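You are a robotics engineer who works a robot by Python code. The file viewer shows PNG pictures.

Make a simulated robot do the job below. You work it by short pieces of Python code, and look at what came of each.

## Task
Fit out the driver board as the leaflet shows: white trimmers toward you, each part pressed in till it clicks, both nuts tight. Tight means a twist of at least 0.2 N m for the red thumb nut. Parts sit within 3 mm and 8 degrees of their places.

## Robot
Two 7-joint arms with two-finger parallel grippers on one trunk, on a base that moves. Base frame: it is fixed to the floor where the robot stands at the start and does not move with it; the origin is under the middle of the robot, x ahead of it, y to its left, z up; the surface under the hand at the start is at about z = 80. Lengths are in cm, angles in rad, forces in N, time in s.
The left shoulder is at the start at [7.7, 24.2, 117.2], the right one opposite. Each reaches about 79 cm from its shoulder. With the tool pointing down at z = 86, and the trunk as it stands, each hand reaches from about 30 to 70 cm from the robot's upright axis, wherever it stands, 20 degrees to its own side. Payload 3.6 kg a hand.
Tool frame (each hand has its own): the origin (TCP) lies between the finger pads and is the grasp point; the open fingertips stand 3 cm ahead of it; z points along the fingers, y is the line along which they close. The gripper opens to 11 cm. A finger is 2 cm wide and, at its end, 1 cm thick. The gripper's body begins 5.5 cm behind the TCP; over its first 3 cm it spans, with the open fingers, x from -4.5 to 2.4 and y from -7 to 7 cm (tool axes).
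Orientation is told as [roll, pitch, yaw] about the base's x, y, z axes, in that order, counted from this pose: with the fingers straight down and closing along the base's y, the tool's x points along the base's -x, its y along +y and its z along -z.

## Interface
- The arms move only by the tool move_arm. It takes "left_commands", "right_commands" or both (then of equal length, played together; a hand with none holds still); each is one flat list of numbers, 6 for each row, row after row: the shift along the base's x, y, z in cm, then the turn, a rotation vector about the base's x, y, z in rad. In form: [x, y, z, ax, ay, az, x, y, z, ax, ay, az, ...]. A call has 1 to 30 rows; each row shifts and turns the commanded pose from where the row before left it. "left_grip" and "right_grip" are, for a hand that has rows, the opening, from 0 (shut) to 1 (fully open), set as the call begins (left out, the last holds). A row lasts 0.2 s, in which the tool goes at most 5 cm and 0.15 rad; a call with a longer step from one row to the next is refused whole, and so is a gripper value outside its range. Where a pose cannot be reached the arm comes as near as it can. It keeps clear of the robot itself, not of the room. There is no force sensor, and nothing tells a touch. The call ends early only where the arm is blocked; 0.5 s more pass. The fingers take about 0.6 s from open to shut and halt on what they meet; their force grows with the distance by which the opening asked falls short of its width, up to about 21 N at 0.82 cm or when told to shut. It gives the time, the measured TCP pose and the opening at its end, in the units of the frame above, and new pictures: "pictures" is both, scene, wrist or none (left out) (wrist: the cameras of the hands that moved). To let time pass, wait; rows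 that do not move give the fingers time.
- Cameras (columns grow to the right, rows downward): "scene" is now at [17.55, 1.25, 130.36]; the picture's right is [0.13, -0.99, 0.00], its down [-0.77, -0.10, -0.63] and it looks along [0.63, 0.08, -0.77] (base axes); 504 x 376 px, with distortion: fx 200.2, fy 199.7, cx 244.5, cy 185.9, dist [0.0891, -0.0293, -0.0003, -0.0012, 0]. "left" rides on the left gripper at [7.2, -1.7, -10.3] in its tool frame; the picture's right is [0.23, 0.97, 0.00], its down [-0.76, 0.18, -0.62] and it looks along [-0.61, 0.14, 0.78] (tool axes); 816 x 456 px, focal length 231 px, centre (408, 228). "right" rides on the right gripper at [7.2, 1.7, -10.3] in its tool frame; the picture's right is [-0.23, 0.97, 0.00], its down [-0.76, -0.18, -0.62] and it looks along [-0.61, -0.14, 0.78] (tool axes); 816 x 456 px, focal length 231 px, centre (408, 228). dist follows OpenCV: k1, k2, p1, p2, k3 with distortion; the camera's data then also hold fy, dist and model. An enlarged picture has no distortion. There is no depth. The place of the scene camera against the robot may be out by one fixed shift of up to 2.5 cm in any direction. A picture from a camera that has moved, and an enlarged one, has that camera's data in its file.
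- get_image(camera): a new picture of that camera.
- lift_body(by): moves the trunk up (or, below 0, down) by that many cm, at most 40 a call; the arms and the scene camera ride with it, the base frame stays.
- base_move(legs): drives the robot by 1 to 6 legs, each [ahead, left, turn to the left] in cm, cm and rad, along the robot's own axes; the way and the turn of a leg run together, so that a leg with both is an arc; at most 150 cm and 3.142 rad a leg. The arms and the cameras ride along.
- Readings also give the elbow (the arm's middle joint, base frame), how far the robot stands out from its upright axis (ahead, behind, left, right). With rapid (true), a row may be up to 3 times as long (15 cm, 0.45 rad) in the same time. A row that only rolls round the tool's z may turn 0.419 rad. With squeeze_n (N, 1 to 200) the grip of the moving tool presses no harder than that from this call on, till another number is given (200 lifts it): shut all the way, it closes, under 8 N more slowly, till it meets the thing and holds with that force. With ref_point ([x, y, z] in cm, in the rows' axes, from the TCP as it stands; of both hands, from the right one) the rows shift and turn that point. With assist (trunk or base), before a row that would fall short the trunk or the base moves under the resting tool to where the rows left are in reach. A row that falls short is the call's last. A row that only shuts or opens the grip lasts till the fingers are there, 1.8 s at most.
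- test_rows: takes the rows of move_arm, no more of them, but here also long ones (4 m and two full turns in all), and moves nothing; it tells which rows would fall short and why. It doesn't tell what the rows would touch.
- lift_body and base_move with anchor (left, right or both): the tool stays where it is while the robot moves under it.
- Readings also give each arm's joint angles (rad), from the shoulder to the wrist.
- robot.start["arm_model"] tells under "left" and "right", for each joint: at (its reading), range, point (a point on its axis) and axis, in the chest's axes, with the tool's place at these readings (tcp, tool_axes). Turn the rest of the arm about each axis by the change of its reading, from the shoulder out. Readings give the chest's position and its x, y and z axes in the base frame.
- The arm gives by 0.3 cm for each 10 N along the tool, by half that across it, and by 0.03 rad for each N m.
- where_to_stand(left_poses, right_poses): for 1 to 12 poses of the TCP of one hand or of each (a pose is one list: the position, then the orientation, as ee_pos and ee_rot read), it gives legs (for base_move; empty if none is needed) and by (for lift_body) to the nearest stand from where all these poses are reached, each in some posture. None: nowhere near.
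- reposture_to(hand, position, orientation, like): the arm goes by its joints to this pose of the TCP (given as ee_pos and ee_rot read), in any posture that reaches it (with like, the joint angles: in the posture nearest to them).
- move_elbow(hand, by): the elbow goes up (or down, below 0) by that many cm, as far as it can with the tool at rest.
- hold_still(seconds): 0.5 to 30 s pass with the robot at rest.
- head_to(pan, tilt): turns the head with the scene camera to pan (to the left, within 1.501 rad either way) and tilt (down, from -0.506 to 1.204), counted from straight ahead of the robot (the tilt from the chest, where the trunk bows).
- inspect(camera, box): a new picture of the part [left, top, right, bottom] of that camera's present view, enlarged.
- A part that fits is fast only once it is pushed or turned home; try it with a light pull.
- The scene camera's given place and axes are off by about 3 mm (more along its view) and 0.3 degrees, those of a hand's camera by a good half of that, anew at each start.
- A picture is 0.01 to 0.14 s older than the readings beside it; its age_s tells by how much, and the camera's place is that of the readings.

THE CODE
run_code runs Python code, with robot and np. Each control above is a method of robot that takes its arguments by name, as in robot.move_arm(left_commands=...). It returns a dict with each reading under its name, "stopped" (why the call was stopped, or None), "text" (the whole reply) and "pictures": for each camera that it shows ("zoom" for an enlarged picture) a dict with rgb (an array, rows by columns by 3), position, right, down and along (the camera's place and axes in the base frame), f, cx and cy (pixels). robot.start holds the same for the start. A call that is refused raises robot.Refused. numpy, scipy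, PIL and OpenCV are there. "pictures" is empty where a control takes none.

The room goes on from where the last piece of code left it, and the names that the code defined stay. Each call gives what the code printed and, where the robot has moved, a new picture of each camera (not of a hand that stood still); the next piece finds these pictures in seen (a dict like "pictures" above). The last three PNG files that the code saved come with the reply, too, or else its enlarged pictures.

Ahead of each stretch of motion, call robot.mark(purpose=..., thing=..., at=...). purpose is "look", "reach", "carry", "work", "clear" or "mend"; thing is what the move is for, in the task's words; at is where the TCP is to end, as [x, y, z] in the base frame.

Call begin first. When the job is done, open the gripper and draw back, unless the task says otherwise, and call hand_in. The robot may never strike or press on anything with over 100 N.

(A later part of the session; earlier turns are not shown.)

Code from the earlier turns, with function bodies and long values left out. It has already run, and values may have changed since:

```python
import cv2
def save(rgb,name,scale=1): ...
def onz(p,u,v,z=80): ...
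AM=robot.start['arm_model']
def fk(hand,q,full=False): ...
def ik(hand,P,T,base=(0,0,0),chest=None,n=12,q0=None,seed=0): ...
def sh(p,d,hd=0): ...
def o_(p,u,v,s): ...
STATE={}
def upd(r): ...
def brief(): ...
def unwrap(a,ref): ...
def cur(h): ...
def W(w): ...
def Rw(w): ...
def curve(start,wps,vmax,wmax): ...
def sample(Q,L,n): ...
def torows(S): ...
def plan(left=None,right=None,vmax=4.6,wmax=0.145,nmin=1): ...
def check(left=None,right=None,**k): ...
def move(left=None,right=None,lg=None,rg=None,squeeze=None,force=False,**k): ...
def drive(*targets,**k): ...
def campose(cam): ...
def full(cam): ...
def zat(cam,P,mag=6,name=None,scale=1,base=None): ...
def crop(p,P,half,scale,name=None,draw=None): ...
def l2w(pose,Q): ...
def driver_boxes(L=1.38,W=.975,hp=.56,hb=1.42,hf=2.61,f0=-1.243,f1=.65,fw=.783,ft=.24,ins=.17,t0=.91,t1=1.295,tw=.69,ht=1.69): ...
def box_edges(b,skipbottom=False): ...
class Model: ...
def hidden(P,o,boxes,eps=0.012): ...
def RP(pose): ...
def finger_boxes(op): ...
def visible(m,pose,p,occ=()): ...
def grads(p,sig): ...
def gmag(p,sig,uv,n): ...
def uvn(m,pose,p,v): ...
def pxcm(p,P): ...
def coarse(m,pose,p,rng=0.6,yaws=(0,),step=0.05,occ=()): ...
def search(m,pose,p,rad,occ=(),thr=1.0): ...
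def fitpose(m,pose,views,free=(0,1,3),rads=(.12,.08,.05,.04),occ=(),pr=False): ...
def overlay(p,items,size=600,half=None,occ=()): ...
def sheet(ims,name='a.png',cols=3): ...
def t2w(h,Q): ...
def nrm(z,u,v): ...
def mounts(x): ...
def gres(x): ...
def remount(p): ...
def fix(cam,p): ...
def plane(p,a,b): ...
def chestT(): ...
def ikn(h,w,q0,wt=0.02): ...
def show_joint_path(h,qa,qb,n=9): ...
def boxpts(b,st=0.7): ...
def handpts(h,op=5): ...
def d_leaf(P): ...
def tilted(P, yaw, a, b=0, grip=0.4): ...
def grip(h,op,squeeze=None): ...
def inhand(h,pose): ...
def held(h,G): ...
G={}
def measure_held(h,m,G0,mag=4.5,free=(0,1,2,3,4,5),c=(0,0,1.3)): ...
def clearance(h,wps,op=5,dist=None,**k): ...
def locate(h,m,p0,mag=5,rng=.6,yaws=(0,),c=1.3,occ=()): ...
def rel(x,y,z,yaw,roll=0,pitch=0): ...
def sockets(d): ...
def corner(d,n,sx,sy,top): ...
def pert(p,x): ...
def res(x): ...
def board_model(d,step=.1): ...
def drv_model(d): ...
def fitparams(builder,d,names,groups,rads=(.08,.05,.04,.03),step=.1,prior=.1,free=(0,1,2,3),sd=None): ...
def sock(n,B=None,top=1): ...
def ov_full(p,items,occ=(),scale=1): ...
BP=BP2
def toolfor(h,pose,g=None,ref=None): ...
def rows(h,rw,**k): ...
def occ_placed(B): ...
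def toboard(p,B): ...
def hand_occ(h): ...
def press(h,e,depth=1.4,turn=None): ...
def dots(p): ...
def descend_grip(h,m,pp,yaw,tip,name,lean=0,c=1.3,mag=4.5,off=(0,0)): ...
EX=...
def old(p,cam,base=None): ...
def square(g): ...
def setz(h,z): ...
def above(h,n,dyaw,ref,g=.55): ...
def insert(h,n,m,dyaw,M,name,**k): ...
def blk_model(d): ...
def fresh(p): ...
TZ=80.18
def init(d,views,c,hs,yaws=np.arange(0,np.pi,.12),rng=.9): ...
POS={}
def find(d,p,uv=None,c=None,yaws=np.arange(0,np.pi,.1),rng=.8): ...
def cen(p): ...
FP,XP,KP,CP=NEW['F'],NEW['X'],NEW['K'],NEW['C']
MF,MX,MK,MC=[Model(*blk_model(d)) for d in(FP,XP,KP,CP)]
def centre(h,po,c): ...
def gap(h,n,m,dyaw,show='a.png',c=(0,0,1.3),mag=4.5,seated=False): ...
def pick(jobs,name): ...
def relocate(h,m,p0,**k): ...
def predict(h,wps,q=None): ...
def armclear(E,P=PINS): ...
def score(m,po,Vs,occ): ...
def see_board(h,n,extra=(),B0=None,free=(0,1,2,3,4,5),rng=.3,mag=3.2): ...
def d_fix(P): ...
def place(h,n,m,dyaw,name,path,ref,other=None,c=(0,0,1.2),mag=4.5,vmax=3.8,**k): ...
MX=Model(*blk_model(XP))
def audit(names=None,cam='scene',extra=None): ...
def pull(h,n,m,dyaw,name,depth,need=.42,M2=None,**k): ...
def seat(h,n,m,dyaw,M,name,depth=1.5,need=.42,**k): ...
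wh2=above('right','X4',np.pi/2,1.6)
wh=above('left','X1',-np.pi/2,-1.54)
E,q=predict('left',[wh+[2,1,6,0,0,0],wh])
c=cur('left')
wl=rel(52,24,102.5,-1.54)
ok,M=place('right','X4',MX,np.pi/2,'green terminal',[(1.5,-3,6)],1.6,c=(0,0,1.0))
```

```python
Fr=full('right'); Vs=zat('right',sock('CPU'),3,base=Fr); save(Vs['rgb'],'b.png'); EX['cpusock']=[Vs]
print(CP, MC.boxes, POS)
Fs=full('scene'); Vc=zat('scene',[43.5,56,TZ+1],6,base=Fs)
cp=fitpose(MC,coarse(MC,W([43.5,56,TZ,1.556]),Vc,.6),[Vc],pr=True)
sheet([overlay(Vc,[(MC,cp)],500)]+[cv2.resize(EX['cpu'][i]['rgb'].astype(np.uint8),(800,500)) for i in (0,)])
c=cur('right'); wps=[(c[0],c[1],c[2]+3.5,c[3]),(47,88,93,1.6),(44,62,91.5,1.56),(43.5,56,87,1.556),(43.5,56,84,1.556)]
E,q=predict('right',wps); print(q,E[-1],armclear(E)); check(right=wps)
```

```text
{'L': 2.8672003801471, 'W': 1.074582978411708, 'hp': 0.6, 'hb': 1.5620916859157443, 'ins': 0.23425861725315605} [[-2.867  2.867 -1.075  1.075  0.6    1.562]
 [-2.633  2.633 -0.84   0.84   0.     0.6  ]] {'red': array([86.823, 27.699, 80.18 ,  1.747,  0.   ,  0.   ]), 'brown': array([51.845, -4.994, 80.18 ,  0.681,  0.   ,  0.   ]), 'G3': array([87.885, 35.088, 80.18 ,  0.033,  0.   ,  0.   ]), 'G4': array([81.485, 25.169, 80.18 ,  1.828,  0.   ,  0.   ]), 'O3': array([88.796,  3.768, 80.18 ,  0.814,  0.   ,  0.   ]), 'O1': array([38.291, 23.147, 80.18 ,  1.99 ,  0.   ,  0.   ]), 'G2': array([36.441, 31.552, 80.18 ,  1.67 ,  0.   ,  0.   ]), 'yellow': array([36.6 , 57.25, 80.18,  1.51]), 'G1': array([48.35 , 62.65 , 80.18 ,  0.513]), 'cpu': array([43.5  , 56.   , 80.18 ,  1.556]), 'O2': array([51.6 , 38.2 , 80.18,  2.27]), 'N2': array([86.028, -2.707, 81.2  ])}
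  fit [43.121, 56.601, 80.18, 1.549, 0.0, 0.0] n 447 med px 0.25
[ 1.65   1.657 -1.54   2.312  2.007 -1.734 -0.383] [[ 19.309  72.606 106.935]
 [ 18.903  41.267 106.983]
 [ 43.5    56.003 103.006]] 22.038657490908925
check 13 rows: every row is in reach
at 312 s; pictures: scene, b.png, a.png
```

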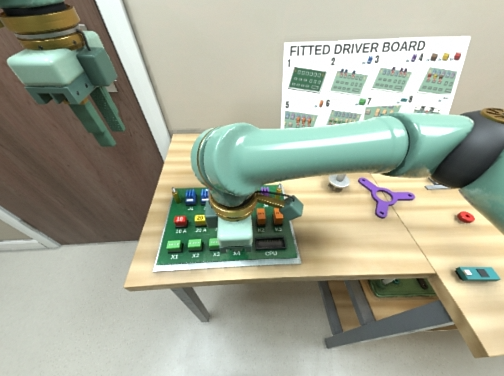

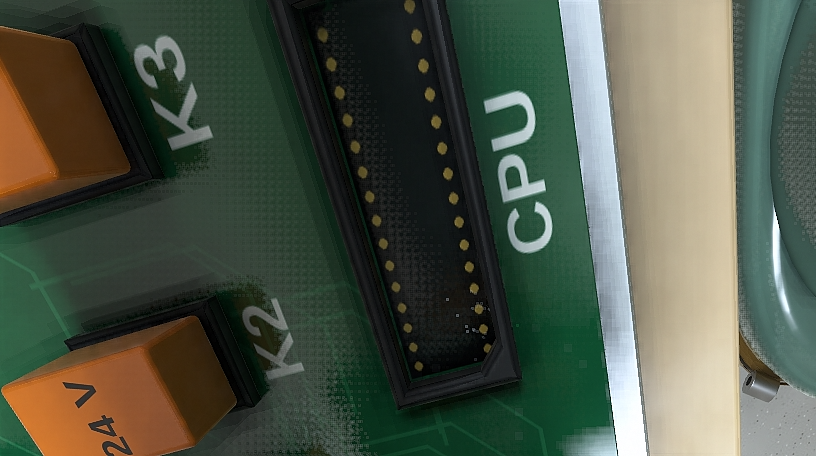

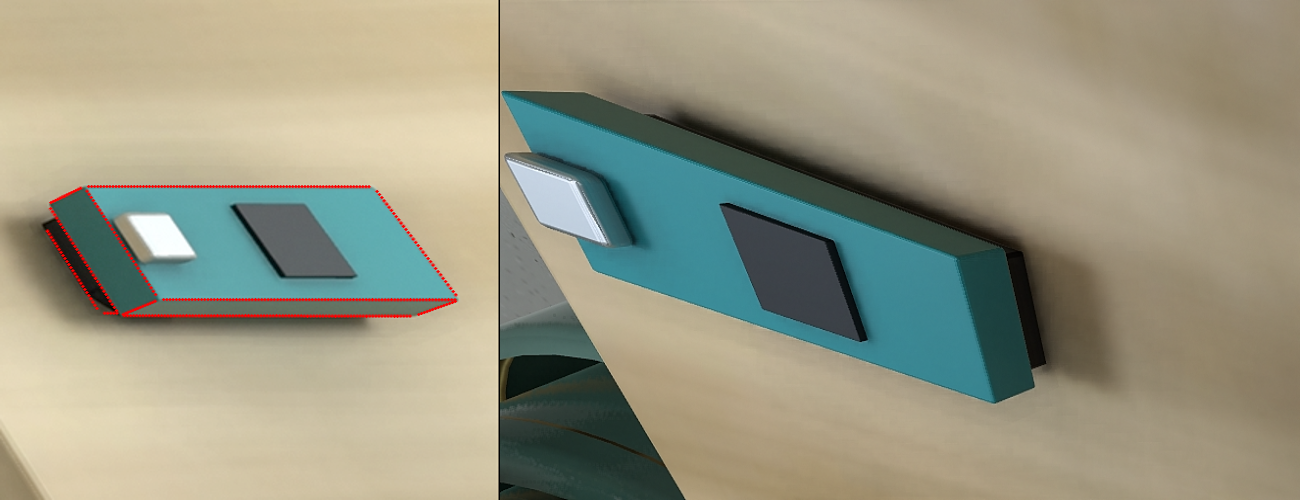

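```python
c=cur('right'); sc=sock('CPU')
wps=[(c[0],c[1],c[2]+3.5,c[3]),(47.5,88,92,1.6),(44.3,62,91,1.56),(43.3,56.3,87,1.556),(43.3,56.3,84,1.556),(43.3,56.3,88,1.556),(44.3,63,91,1.56),(48,86,91,1.6),(sc[0],sc[1],86.6,1.6)]
S=plan(right=wps,vmax=2,wmax=.1)['right']; q=np.array(STATE['right_joint angles']); Cc,c0=chestT()
for i,w in enumerate(S):
    q,e=ikn('right',w,q)
    if i%4==0 or i==len(S)-1: print(w[:3].round(1),q.round(2),(fk('right',q,True)[2]@Cc.T+c0)[3].round(1))
check(right=wps); print(AM['right']['range'])
```

```text
[48.8 99.5 85.9] [ 1.75  0.13 -1.55  1.89  2.13 -1.96  0.76] [ 50.5  70.7 104.2]
[48.4 96.5 91. ] [ 1.88  0.23 -1.5   1.98  2.29 -1.99  0.78] [ 50.2  67.6 108.3]
[47.6 88.6 92. ] [ 1.89  0.5  -1.48  2.19  2.34 -2.01  0.75] [ 47.8  59.8 108.7]
[46.7 80.7 91.9] [ 1.87  0.78 -1.45  2.34  2.37 -2.04  0.64] [ 43.   52.1 108. ]
[45.7 72.8 91.7] [ 1.82  1.09 -1.39  2.42  2.39 -2.07  0.44] [ 35.7  45.9 107.2]
[44.7 64.9 91.3] [ 1.76  1.39 -1.35  2.42  2.37 -2.06  0.14] [ 27.   42.2 106.9]
[43.5 57.5 88.9] [ 1.71  1.64 -1.4   2.35  2.23 -1.94 -0.23] [ 19.6  41.3 107.3]
[43.3 56.3 86.6] [ 1.67  1.67 -1.46  2.33  2.12 -1.84 -0.33] [ 18.6  41.3 107.3]
[44.1 61.8 90.9] [ 1.76  1.5  -1.36  2.4   2.34 -2.04  0.  ] [ 23.6  41.6 107.1]
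[45.4 69.7 91. ] [ 1.8   1.22 -1.4   2.43  2.36 -2.05  0.32] [ 32.3  44.1 106.9]
[46.7 77.6 91. ] [ 1.85  0.9  -1.46  2.37  2.34 -2.03  0.54] [ 40.4  49.4 107.4]
[47.9 85.4 91. ] [ 1.87  0.61 -1.49  2.24  2.31 -2.    0.67] [ 46.2  56.6 108.1]
[48.9 92.1 87.3] [ 1.79  0.38 -1.54  2.08  2.17 -1.96  0.72] [ 49.2  63.2 105.4]
[49.  92.9 86.6] [ 1.77  0.35 -1.55  2.06  2.15 -1.96  0.72] [ 49.4  64.  104.9]
check 22 rows: every row is in reach
[[-1.15192, 2.96706], [-0.40143, 2.56563], [-2.56563, 2.56563], [0.03491, 2.51327], [-2.86234, 2.86234], [-2.86234, 2.86234], [-3.00197, 3.00197]]
at 312 s; pictures: scene
```

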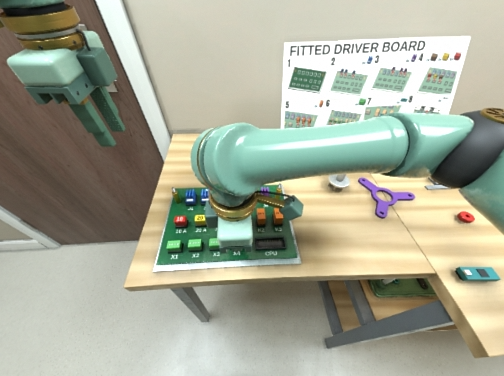

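```python
c=cur('right')
robot.mark(purpose='clear',thing='green terminal in X4',at=[c[0],c[1],c[2]+3.5])
grip('right',3.9)
robot.mark(purpose='reach',thing='CPU',at=[43.3,56.3,84.0])
move(right=[(c[0],c[1],c[2]+3.5,c[3]),(49,88,92,1.6),(47.5,70,91.5,1.57),(44,58.5,89.5,1.556),(43.35,56.3,86.8,1.553)],vmax=4)
brief(); audit(['X1','X2','X3','X4'])
V,p1,p2=locate('right',MC,W([43.35,56.3,TZ,1.553]),mag=3,c=1.0); save(overlay(V,[(MC,p2)],700),'b.png')
```

```text
check 14 rows: every row is in reach
t 315.9 base [8.22, 97.19, -0.024] chest [17.91, 96.78, 107.41] pitch 0.270 out [57.7, 31.9, 52.0, 62.1]
  left [60.75, 120.01, 102.4] [0.001, -0.006, -1.566] open 3.24 q [2.276, 0.827, -1.695, 1.751, 2.625, -2.114, 0.108] elb [42.03, 141.54, 116.59]
  right [43.4, 56.31, 86.85] [-0.002, 0.001, 1.556] open 3.9 q [1.599, 1.662, -1.381, 2.334, 2.129, -1.838, -0.323] elb [18.76, 41.35, 107.17]
  board [ 60.267 101.736  81.57    0.028   0.001   0.001] score 4.03
plug bottom above board: {'X1': 0.04, 'X2': 0.08, 'X3': 0.08, 'X4': 0.1}
  fit [43.572, 55.817, 80.18, 1.556, 0.0, 0.0] n 398 med px 0.26
  fit [43.574, 55.824, 80.159, 1.556, 0.0, 0.0] n 397 med px 0.24
at 316 s; pictures: scene, right, a.png, b.png
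```

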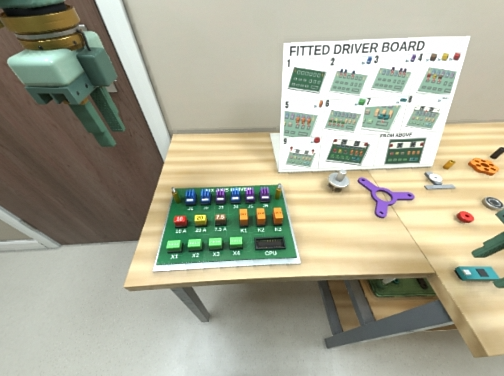

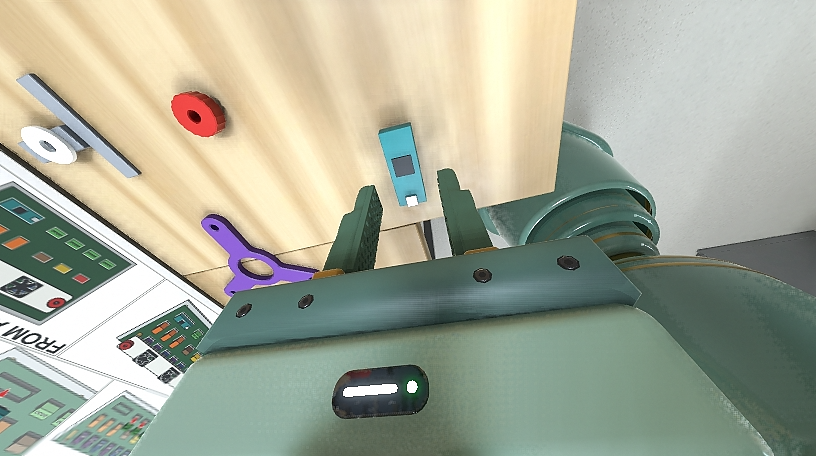

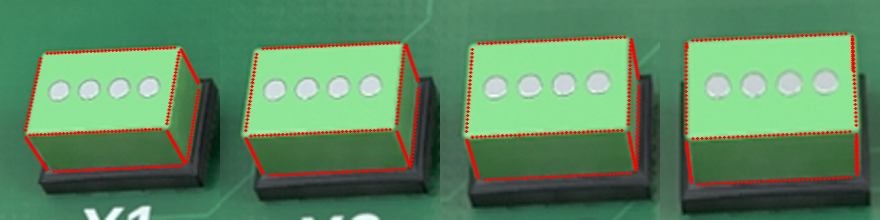

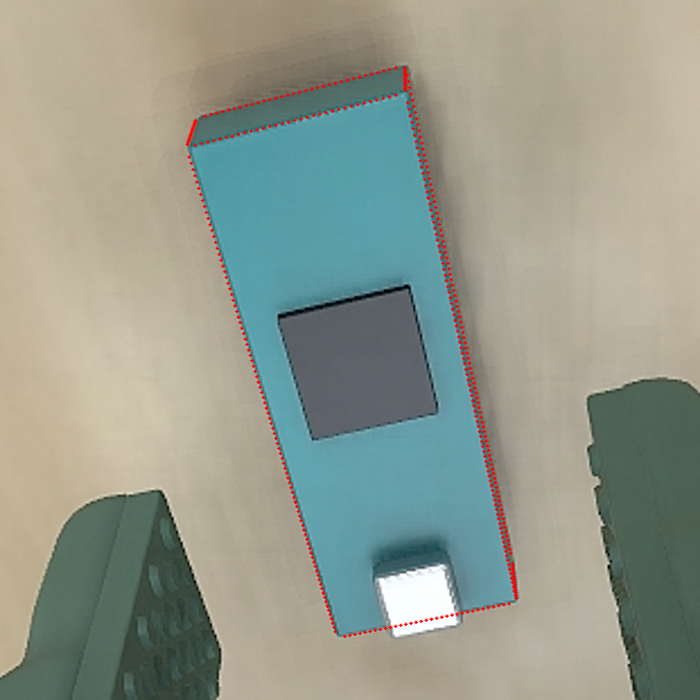

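```python
Fr=full('right'); EX['nut'].append(zat('right',[55.7,49.2,TZ+.5],6,base=Fr))
Fs=full('scene'); V4=zat('scene',(sock('X3')+sock('X4'))/2+[-.25,0,0],6,base=Fs)
a=(255*(V4['rgb']/255.)**.6).astype(np.uint8)[120:250,110:400]
save(a,'a.png',4); save(EX['nut'][-1]['rgb'],'b.png')
d,ps=fitparams(blk_model,CP,['L','W','hb'],[(p2,[V]),(cp,[Vc])],sd=.05)
```

```text
med px 0.25 n 536 {'L': 2.854, 'W': 1.073, 'hb': 1.588}
   [43.569 55.804 80.18   1.555  0.     0.   ]
   [43.114 56.62  80.176  1.549  0.     0.   ]
at 316 s; pictures: a.png, b.png
```

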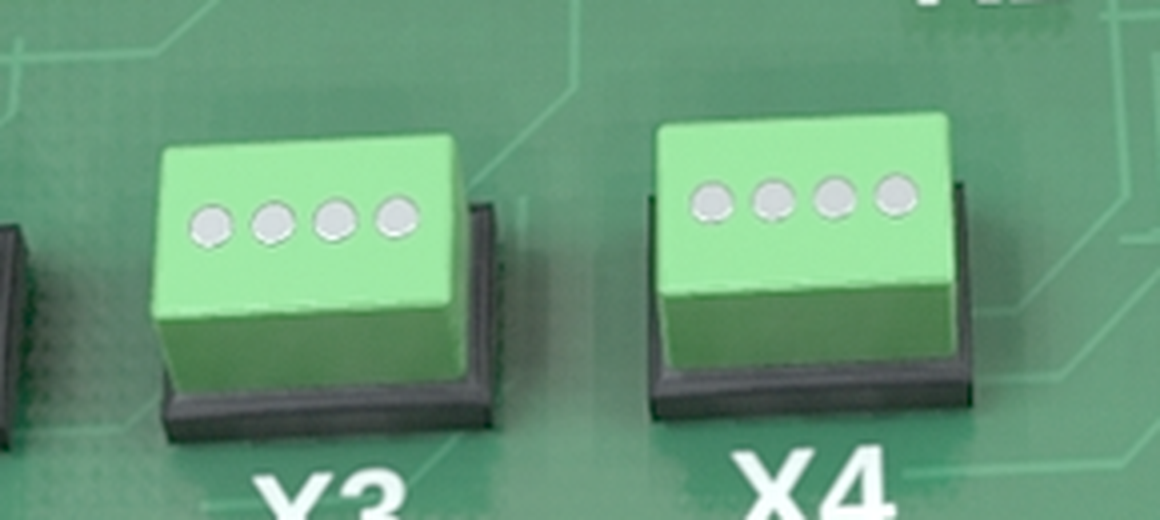

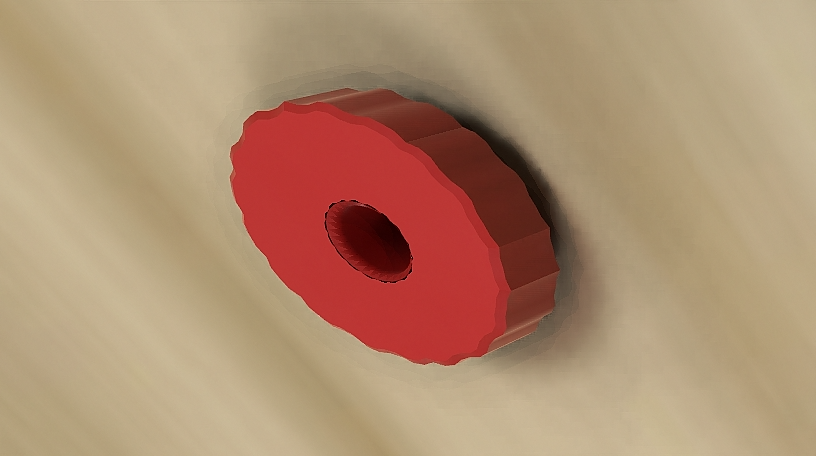

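```python
CP.update(d); MC=Model(*blk_model(CP))
pp=ps[0].copy()
pick({'right':dict(m=MC,pp=pp,yaw=pp[3],tip=.8,c=1.0,mag=3)},'CPU'); brief(); print(G['right'])
```

```text
check 2 rows: every row is in reach
  fit [43.515, 55.878, 80.029, 1.554, 0.0, 0.0] n 403 med px 0.41
 in tool [-0.086 -0.038  3.77 ] wanted [0.  0.  3.8] z by table 3.68 by size 3.83
 held [-0.088  0.009  3.77 ] open 2.11
t 317.3 base [8.22, 97.19, -0.024] chest [17.92, 96.77, 107.41] pitch 0.270 out [57.7, 31.9, 52.0, 62.1]
  left [60.76, 120.0, 102.39] [0.001, -0.006, -1.566] open 3.24 q [2.276, 0.827, -1.695, 1.751, 2.625, -2.114, 0.108] elb [42.03, 141.54, 116.59]
  right [43.41, 55.76, 83.9] [0.002, 0.002, 1.558] open 2.11 q [1.545, 1.658, -1.436, 2.306, 2.009, -1.726, -0.393] elb [18.89, 41.07, 106.9]
(array([[-1.   , -0.   ,  0.001],
       [-0.   ,  1.   , -0.   ],
       [-0.001, -0.   , -1.   ]]), array([-0.086,  0.015,  3.77 ]))
at 317 s; pictures: scene, right, a.png
```

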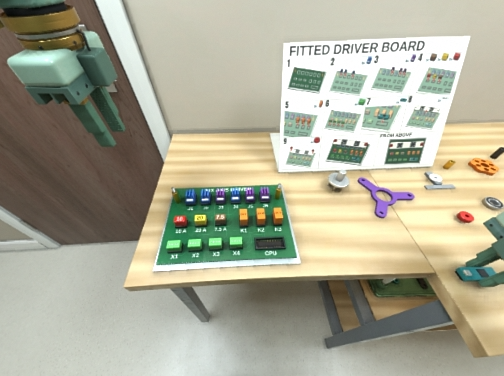

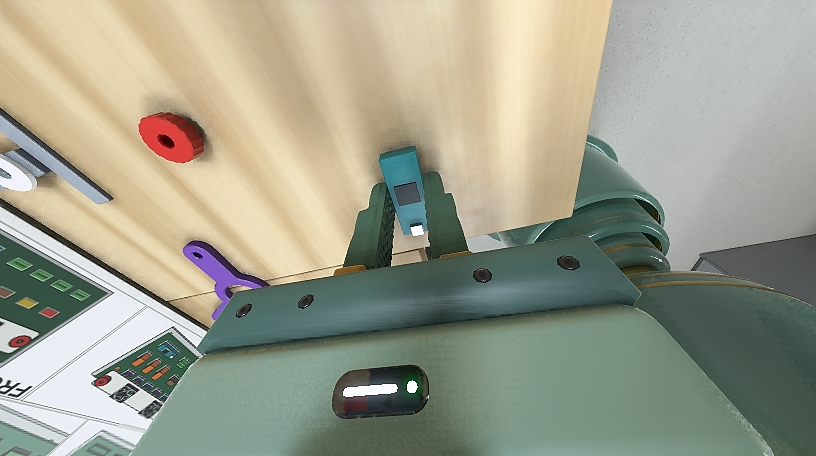

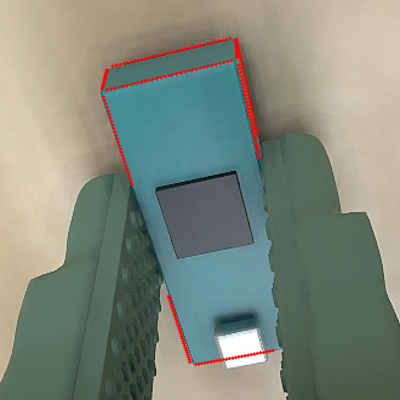

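```python
h='right'; c=cur(h); wh=above(h,'CPU',np.pi/2,1.6); print(wh)
robot.mark(purpose='carry',thing='CPU to its socket',at=wh[:3].tolist())
move(right=[(c[0],c[1],87,c[3]),(45,62,91,1.56),(47.8,74,91.5,1.58),(48.9,89,90.5,1.6),wh],vmax=3.8)
M=gap(h,'CPU',MC,np.pi/2,c=(0,0,1.0),mag=3); brief()
```

```text
[49.049 92.809 86.59   1.602 -0.     0.001]
check 13 rows: every row is in reach
  board [ 60.346 101.474  81.716   0.033   0.001   0.01 ] score 2.92
 CPU top - plug bottom [-0.245 -0.323 -0.302] free z [-0.219 -0.311 -0.329] turn [-0.002  0.011  0.004] free [-0.002 -0.01  -0.012] in tool [-0.089  0.015  3.77 ] yraw 0.01 open 2.11
t 320.5 base [8.21, 97.19, -0.024] chest [17.93, 96.85, 107.31] pitch 0.271 out [57.7, 31.9, 52.1, 37.7]
  left [60.77, 120.02, 102.39] [0.001, -0.006, -1.566] open 3.24 q [2.279, 0.827, -1.695, 1.751, 2.627, -2.114, 0.11] elb [42.03, 141.54, 116.59]
  right [49.16, 92.87, 86.47] [-0.001, -0.002, 1.6] open 2.11 q [1.735, 0.353, -1.506, 2.056, 2.161, -2.011, 0.744] elb [49.2, 64.03, 103.77]
at 321 s; pictures: scene, right, a.png
```

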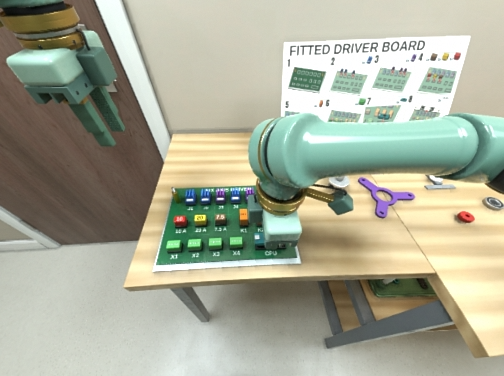

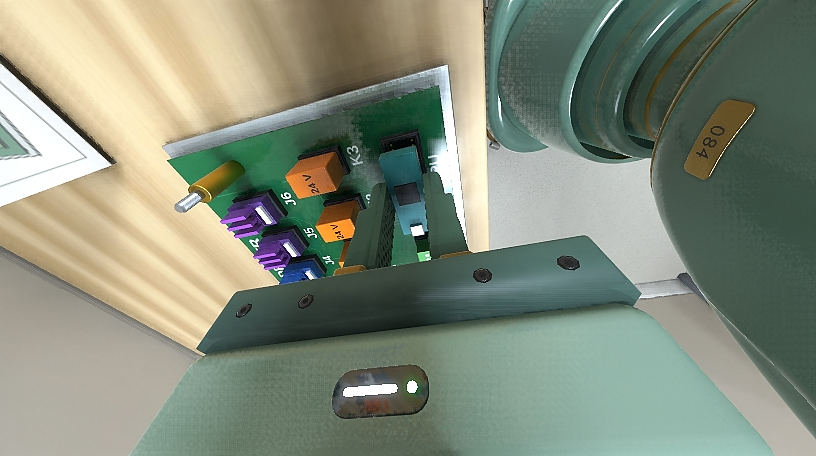

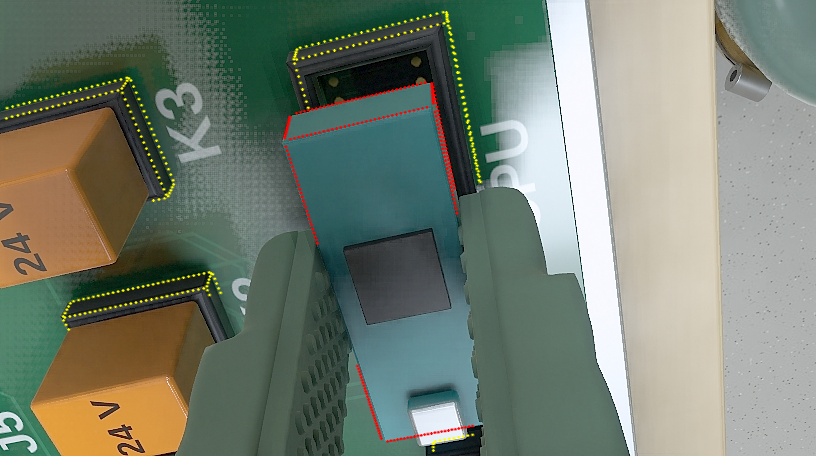

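```python
e=M['e']*.7+M['ef']*.3
rows(h,[[e[0],e[1],0]])
M=gap(h,'CPU',MC,np.pi/2,c=(0,0,1.0),mag=3)
Fs=full('scene'); Vs=zat('scene',sock('CPU')+[0,0,.5],6,base=Fs); save(255*(Vs['rgb']/255.)**.7,'b.png',2)
```

```text
board [ 60.513 101.537  81.735   0.032   0.      0.005] score 2.97
 CPU top - plug bottom [ 0.06  -0.029 -0.523] free z [ 0.086 -0.017 -0.55 ] turn [-0.003  0.006  0.001] free [-0.002 -0.016 -0.015] in tool [-0.088  0.015  3.77 ] yraw 0.01 open 2.11
at 321 s; pictures: scene, a.png, b.png
```

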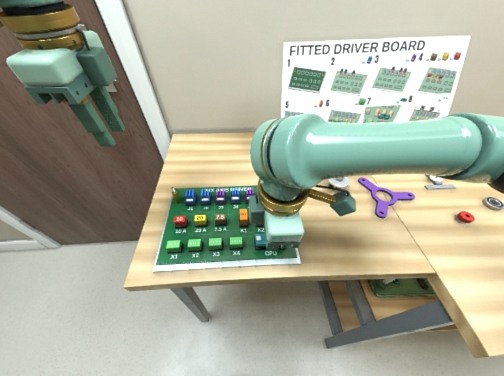

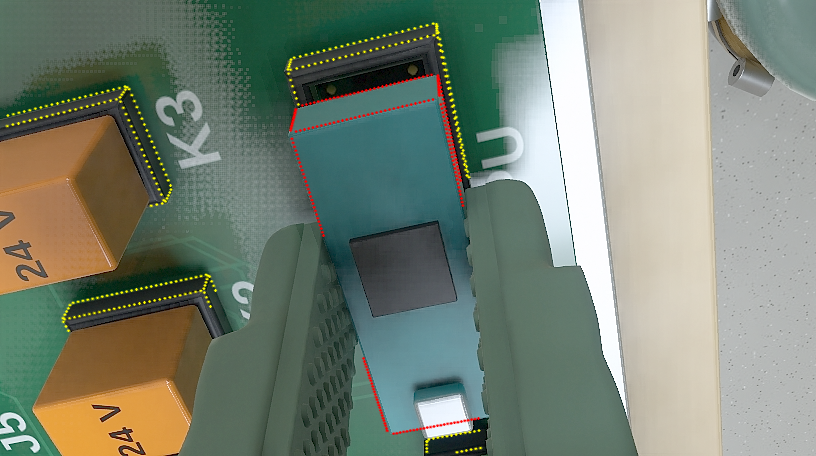

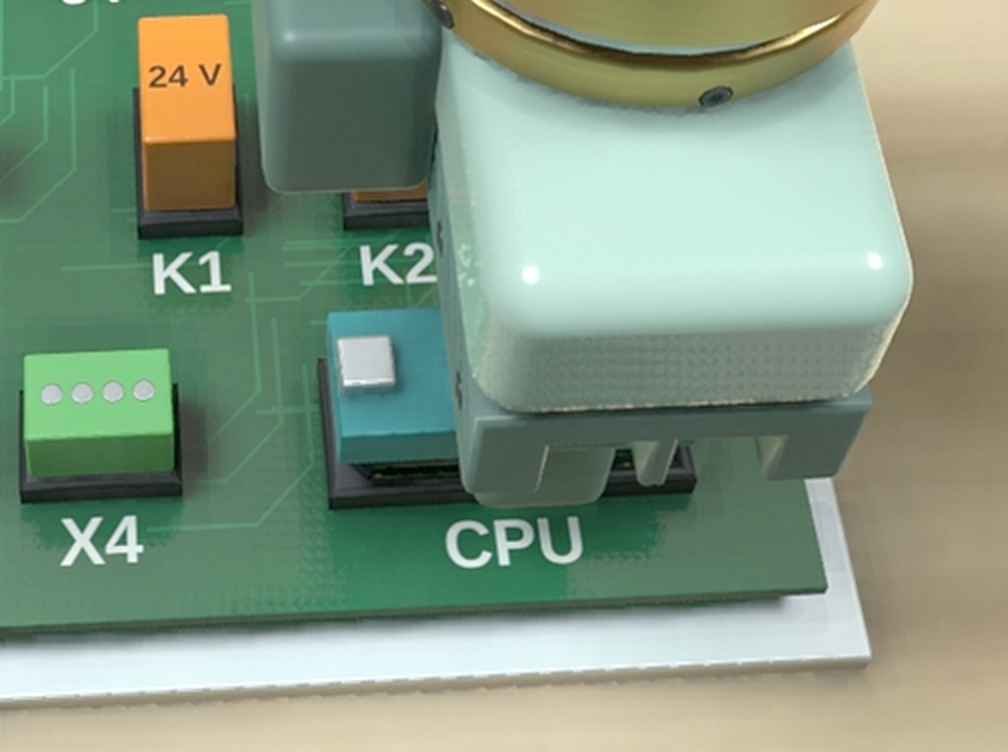

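```python
M_=dict(M); M_['e']=np.array([.05,-.02,-.49])
ok,M3=seat(h,'CPU',MC,np.pi/2,M_,'CPU',depth=1.5,c=(0,0,1.0),mag=3); print(ok); brief()
Fs=full('scene'); Vs=zat('scene',sock('CPU')+[0,0,.5],6,base=Fs); save(255*(Vs['rgb']/255.)**.7,'b.png',2)
```

```text
board [ 60.43  101.367  81.758   0.031   0.     -0.001] score 2.73
 CPU top - plug bottom [-0.026  0.005  0.607] free z [-0.013  0.021  0.505] turn [0.006 0.004 0.   ] free [-0.001 -0.011 -0.007] in tool [-0.069  0.027  3.678] yraw 0.01 open 2.15
 pressed: depth 0.61 hand depth 0.70
  board [ 60.414 101.377  81.772   0.033   0.001   0.   ] score 2.72
 CPU top - plug bottom [-0.024  0.005  0.582] free z [-0.013  0.015  0.491] turn [0.001 0.    0.   ] free [-0.003 -0.012 -0.007] in tool [-0.064  0.028  3.669] yraw 0.01 open 2.1
 pulled: depth 0.58 hand depth 0.68
True
t 323.6 base [8.22, 97.2, -0.024] chest [18.01, 96.96, 107.43] pitch 0.272 out [57.8, 31.9, 52.1, 37.9]
  left [60.84, 120.03, 102.25] [-0.001, -0.006, -1.566] open 3.24 q [2.281, 0.827, -1.695, 1.751, 2.628, -2.115, 0.11] elb [41.85, 141.62, 116.23]
  right [49.01, 92.49, 85.42] [0.0, 0.001, 1.603] open 2.1 q [1.716, 0.361, -1.522, 2.065, 2.126, -1.997, 0.737] elb [48.99, 63.67, 102.97]
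at 324 s; pictures: scene, right, a.png, b.png
```

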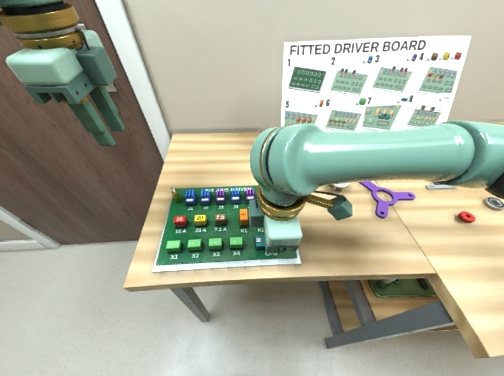

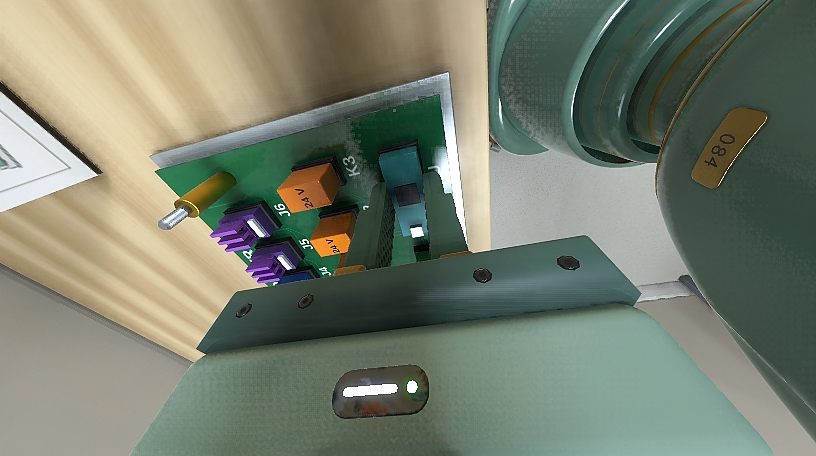

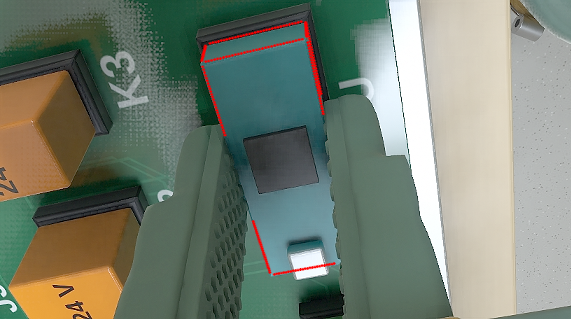

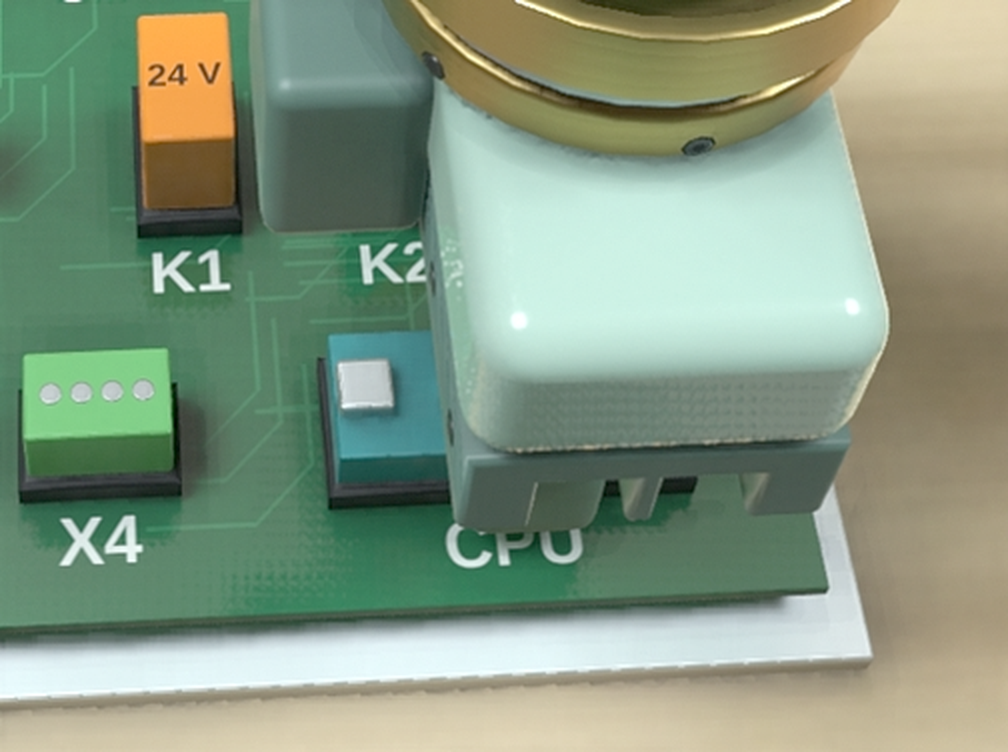

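```python
def gam(p,g=.7,w=None):
    a=(255*(p['rgb']/255.)**g).astype(np.uint8)
    return a if w is None else cv2.resize(a,w,interpolation=cv2.INTER_CUBIC)
L=EX['bar']+EX['bar2']
for p in L: print(p['position'].round(1),round(p['f']),p['rgb'].shape)
sheet([gam(p,.7,(816,456)) for p in L],'a.png',cols=2)
Fr=full('right'); Bn=M3['B']; st=RP(Bn)[0]@[0,-BP['py'],4.2]+Bn[:3]; EX['stud']=[zat('right',st,6,base=Fr)]; EX['studB']=[Bn]
save(gam(EX['stud'][0]),'b.png')
```

```text
[ 56.4  10.9 113.4] 922 (456, 816, 3)
[ 34.5  31.8 120.9] 612 (376, 504, 3)
[83.3 11.4 96.7] 692 (456, 816, 3)
[ 66.3  30.5 112.3] 922 (456, 816, 3)
[ 66.3  30.5 112.3] 1037 (456, 816, 3)
[ 54.7 -12.5 113.8] 1153 (456, 816, 3)
[ 36.2  17.2 120.4] 903 (376, 504, 3)
at 324 s; pictures: a.png, b.png
```

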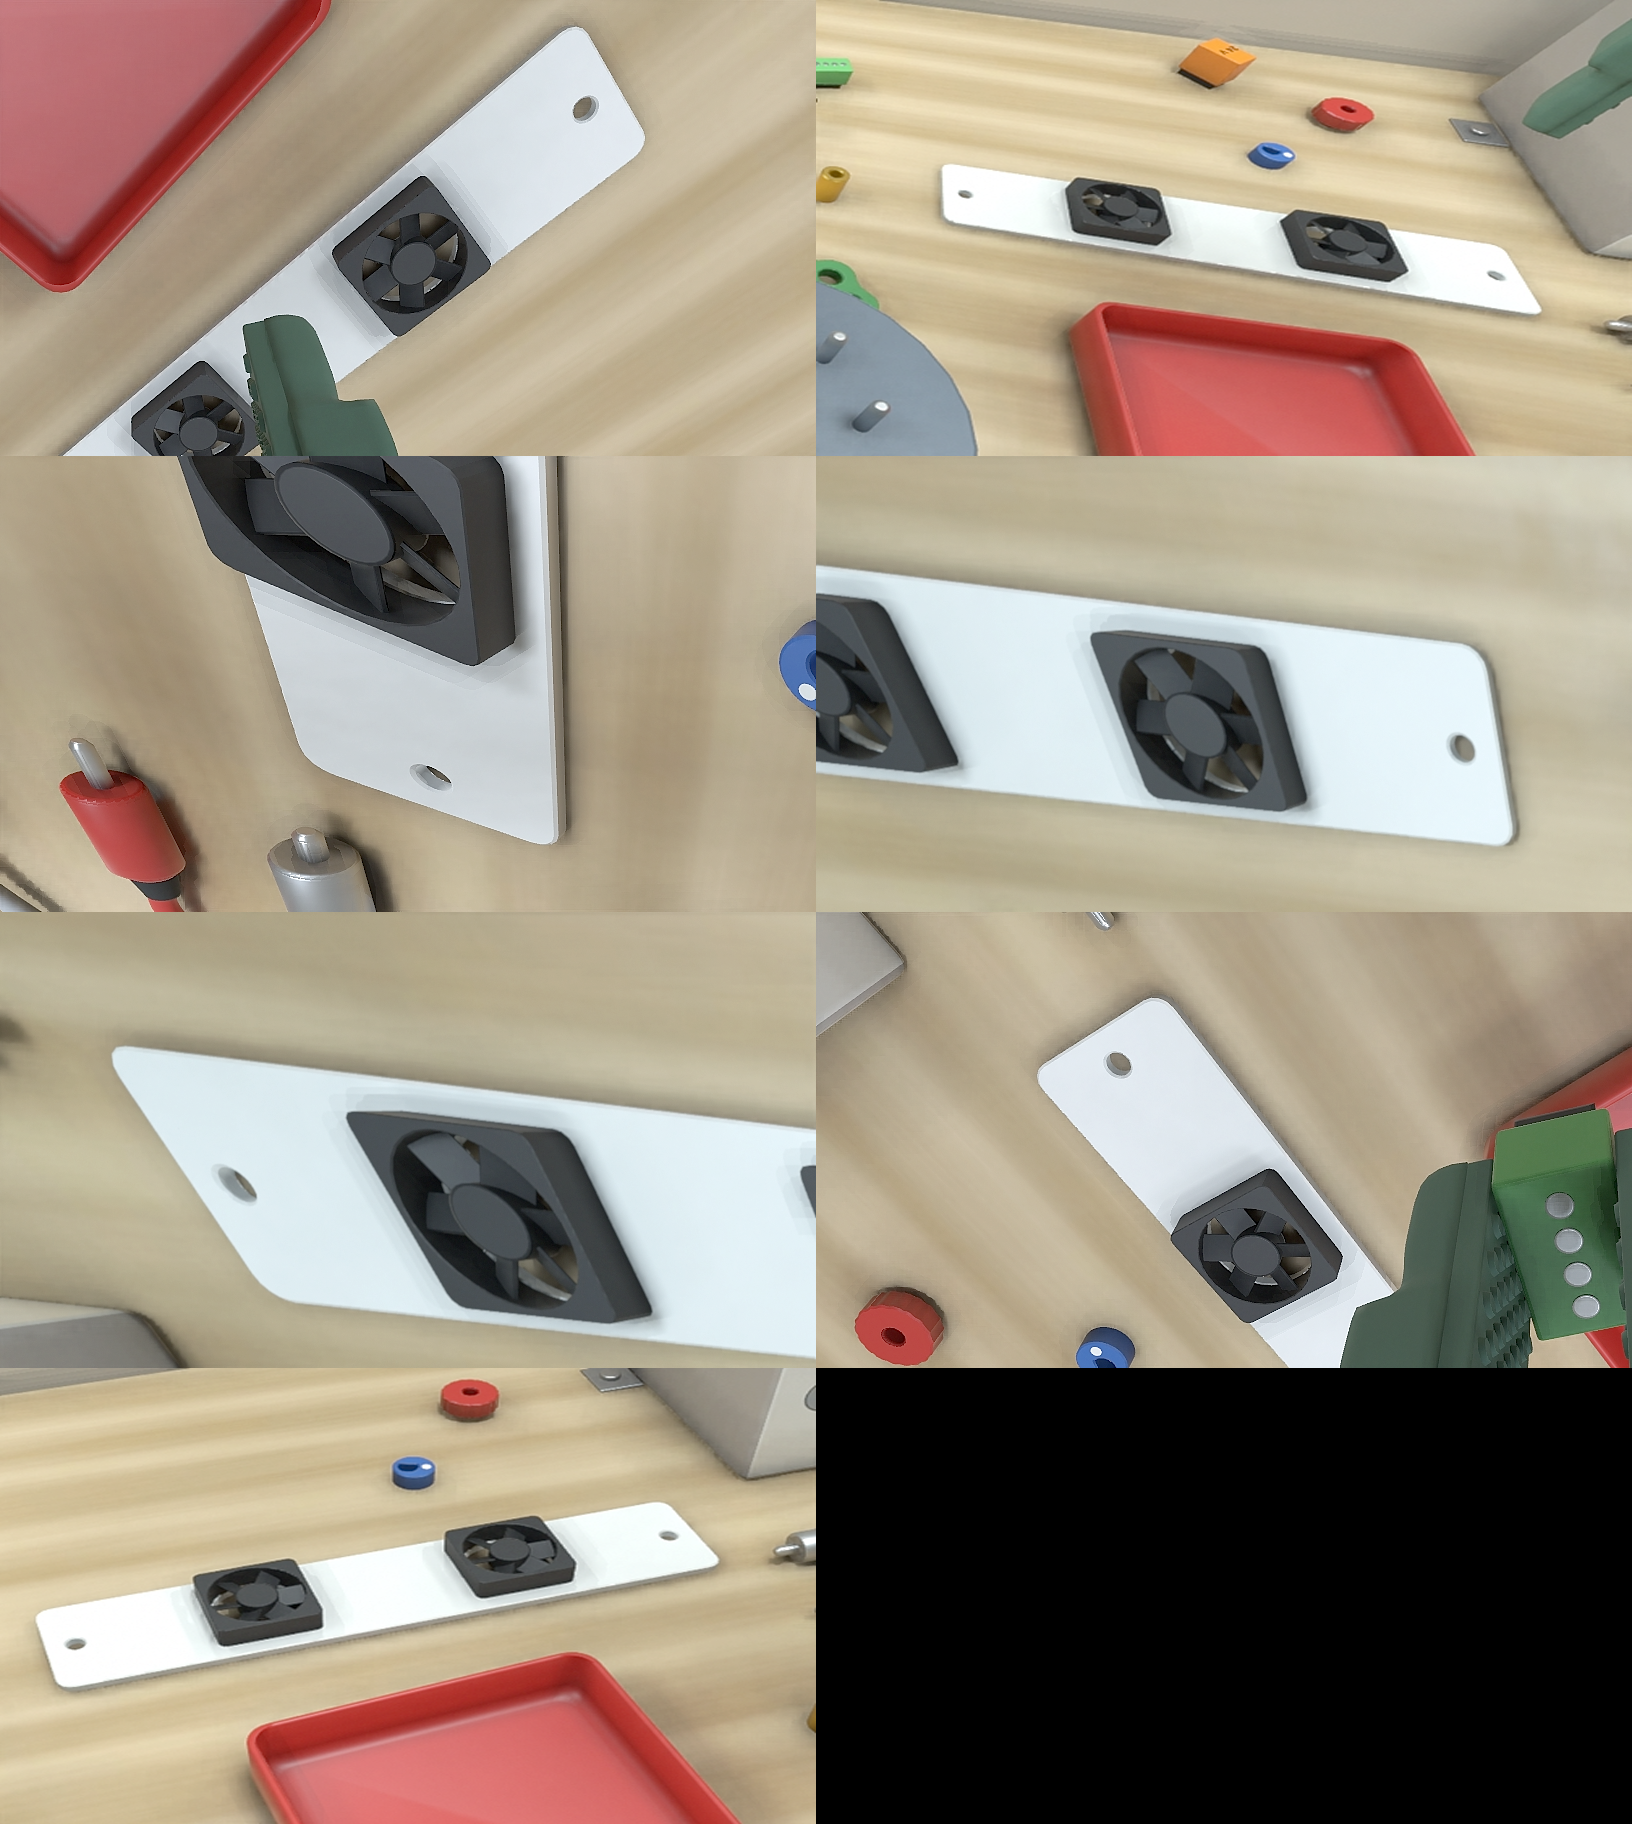

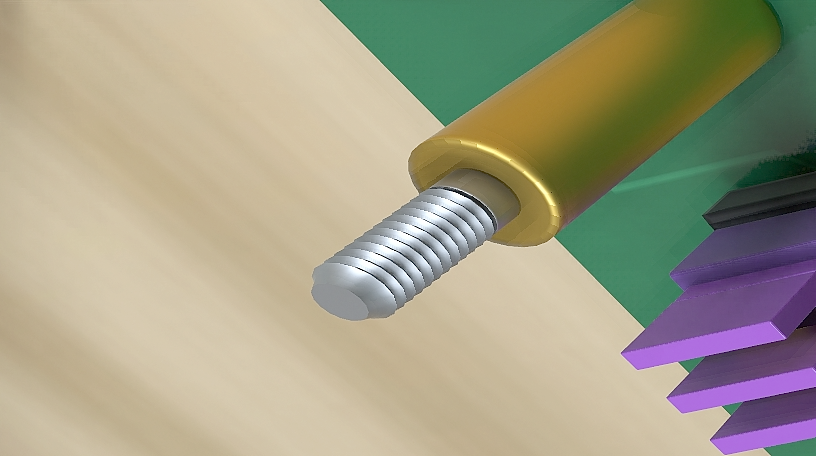

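```python
def circ(cx,cy,z,r,n=24):
    a=np.linspace(0,2*np.pi,n+1); P=np.c_[cx+r*np.cos(a),cy+r*np.sin(a),np.full(n+1,z)]
    return [(P[i],P[i+1]) for i in range(n)]
def rrect(cx,a,b,z,c):
    return [((cx-a+c,s*b,z),(cx+a-c,s*b,z)) for s in(-1,1)]+[((cx+s*a,-b+c,z),(cx+s*a,b-c,z)) for s in(-1,1)]
def bar_model(d):
    bx=[(-d['L'],d['L'],-d['W'],d['W'],0,d['t'])]+[(s*d['fc']-d['fw'],s*d['fc']+d['fw'],-d['fw'],d['fw'],d['t'],d['fh']) for s in(-1,1)]
    E=rrect(0,d['L'],d['W'],d['t'],.7)
    for s in(-1,1):
        E+=circ(s*d['hp'],0,d['t'],d['hr'],16)+rrect(s*d['fc'],d['fw'],d['fw'],d['fh'],.45)+rrect(s*d['fc'],d['fw'],d['fw'],d['t'],.45)+circ(s*d['fc'],0,d['fh'],d['fr'],32)
    return bx,E
v0,v5,v2,ve=EX['bar'][0],EX['bar2'][2],EX['bar'][2],EX['barend'][0]
z=TZ+.3
print('holes',onz(v0,585,108,z),onz(v5,1119-816,1064-912,z),onz(v2,431,777-456,z),onz(ve,333,175,z),onz(EX['bar2'][0],1463-816,748-456,z),onz(EX['bar2'][1],237,1183-912,z))
z=TZ+1.2
print('hubs',onz(v0,414,266,z),onz(v0,197,437,z),onz(v5,1256-816,1256-912,z),onz(v2,335,514-456,z),onz(EX['bar2'][0],1193-816,725-456,z))
print('fan corners',[onz(v0,*p,z).round(2) for p in[(433,190),(491,264),(398,336),(333,263)]])
print('ends',[onz(v0,*p,TZ+.3).round(2) for p in[(612,80),(500,85),(560,212)]])
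```

```text
holes [72.114 17.38  80.48 ] [72.883 -6.464 80.48 ] [72.964 -6.43  80.48 ] [72.164 17.396 80.48 ] [72.199 17.349 80.48 ] [73.025 -6.514 80.48 ]
hubs [72.553 10.44  81.38 ] [72.875  0.288 81.38 ] [72.782  0.502 81.38 ] [72.575  0.301 81.38 ] [72.496 10.199 81.38 ]
fan corners [array([70.69, 12.28, 81.38]), array([74.32, 12.51, 81.38]), array([74.49,  8.61, 81.38]), array([70.54,  8.36, 81.38])]
ends [array([71.9 , 18.39, 80.48]), array([69.61, 15.63, 80.48]), array([74.74, 15.26, 80.48])]
at 324 s; pictures: none, as the robot has not moved
```

```python
BRP=dict(L=13.0,W=2.5,t=.3,hp=11.9,hr=.36,fc=4.95,fw=2.0,fh=1.25,fr=1.8)
bar0=W([72.53,5.47,TZ,np.pi/2+.033]); MR=Model(*bar_model(BRP),step=.1)
Vb=[v0,v5,v2,ve,EX['bar2'][0],EX['bar2'][1]]
ps=[fitpose(MR,coarse(MR,bar0,v,.3),[v],free=(0,1),rads=(.15,.1,.07)) for v in Vb]
for it in range(2):
    BRP,ps=fitparams(bar_model,BRP,['L','W','hr','fc','fw','fh','fr'],[(p,[v]) for p,v in zip(ps,Vb)],rads=(.15,.1,.07,.05),free=(0,1,2,3),sd=.02,prior=.2)
MR=Model(*bar_model(BRP),step=.1)
sheet([ov_full(v,[(MR,p)]) for p,v in zip(ps,Vb)],cols=2)
```

```text
med px 0.34 n 2594 {'L': 12.998, 'W': 2.574, 'hr': 0.357, 'fc': 4.981, 'fw': 1.987, 'fh': 1.407, 'fr': 1.804}
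   [72.477  5.459 80.198  1.604  0.     0.   ]
   [72.629  5.408 80.178  1.592  0.     0.   ]
   [72.667  5.627 80.304  1.606  0.     0.   ]
   [72.672  5.472 80.237  1.604  0.     0.   ]
   [72.579  5.549 80.494  1.607  0.     0.   ]
   [72.623  5.079 79.968  1.606  0.     0.   ]
med px 0.29 n 3124 {'L': 13.0, 'W': 2.598, 'hr': 0.362, 'fc': 4.988, 'fw': 1.978, 'fh': 1.551, 'fr': 1.809}
   [72.532  5.472 80.131  1.605  0.     0.   ]
   [72.587  5.441 80.002  1.605  0.     0.   ]
   [72.535  5.404 80.139  1.609  0.     0.   ]
   [72.586  5.476 80.114  1.604  0.     0.   ]
   [72.616  5.459 80.243  1.607  0.     0.   ]
   [72.598  5.55  80.346  1.606  0.     0.   ]
at 324 s; pictures: a.png
```

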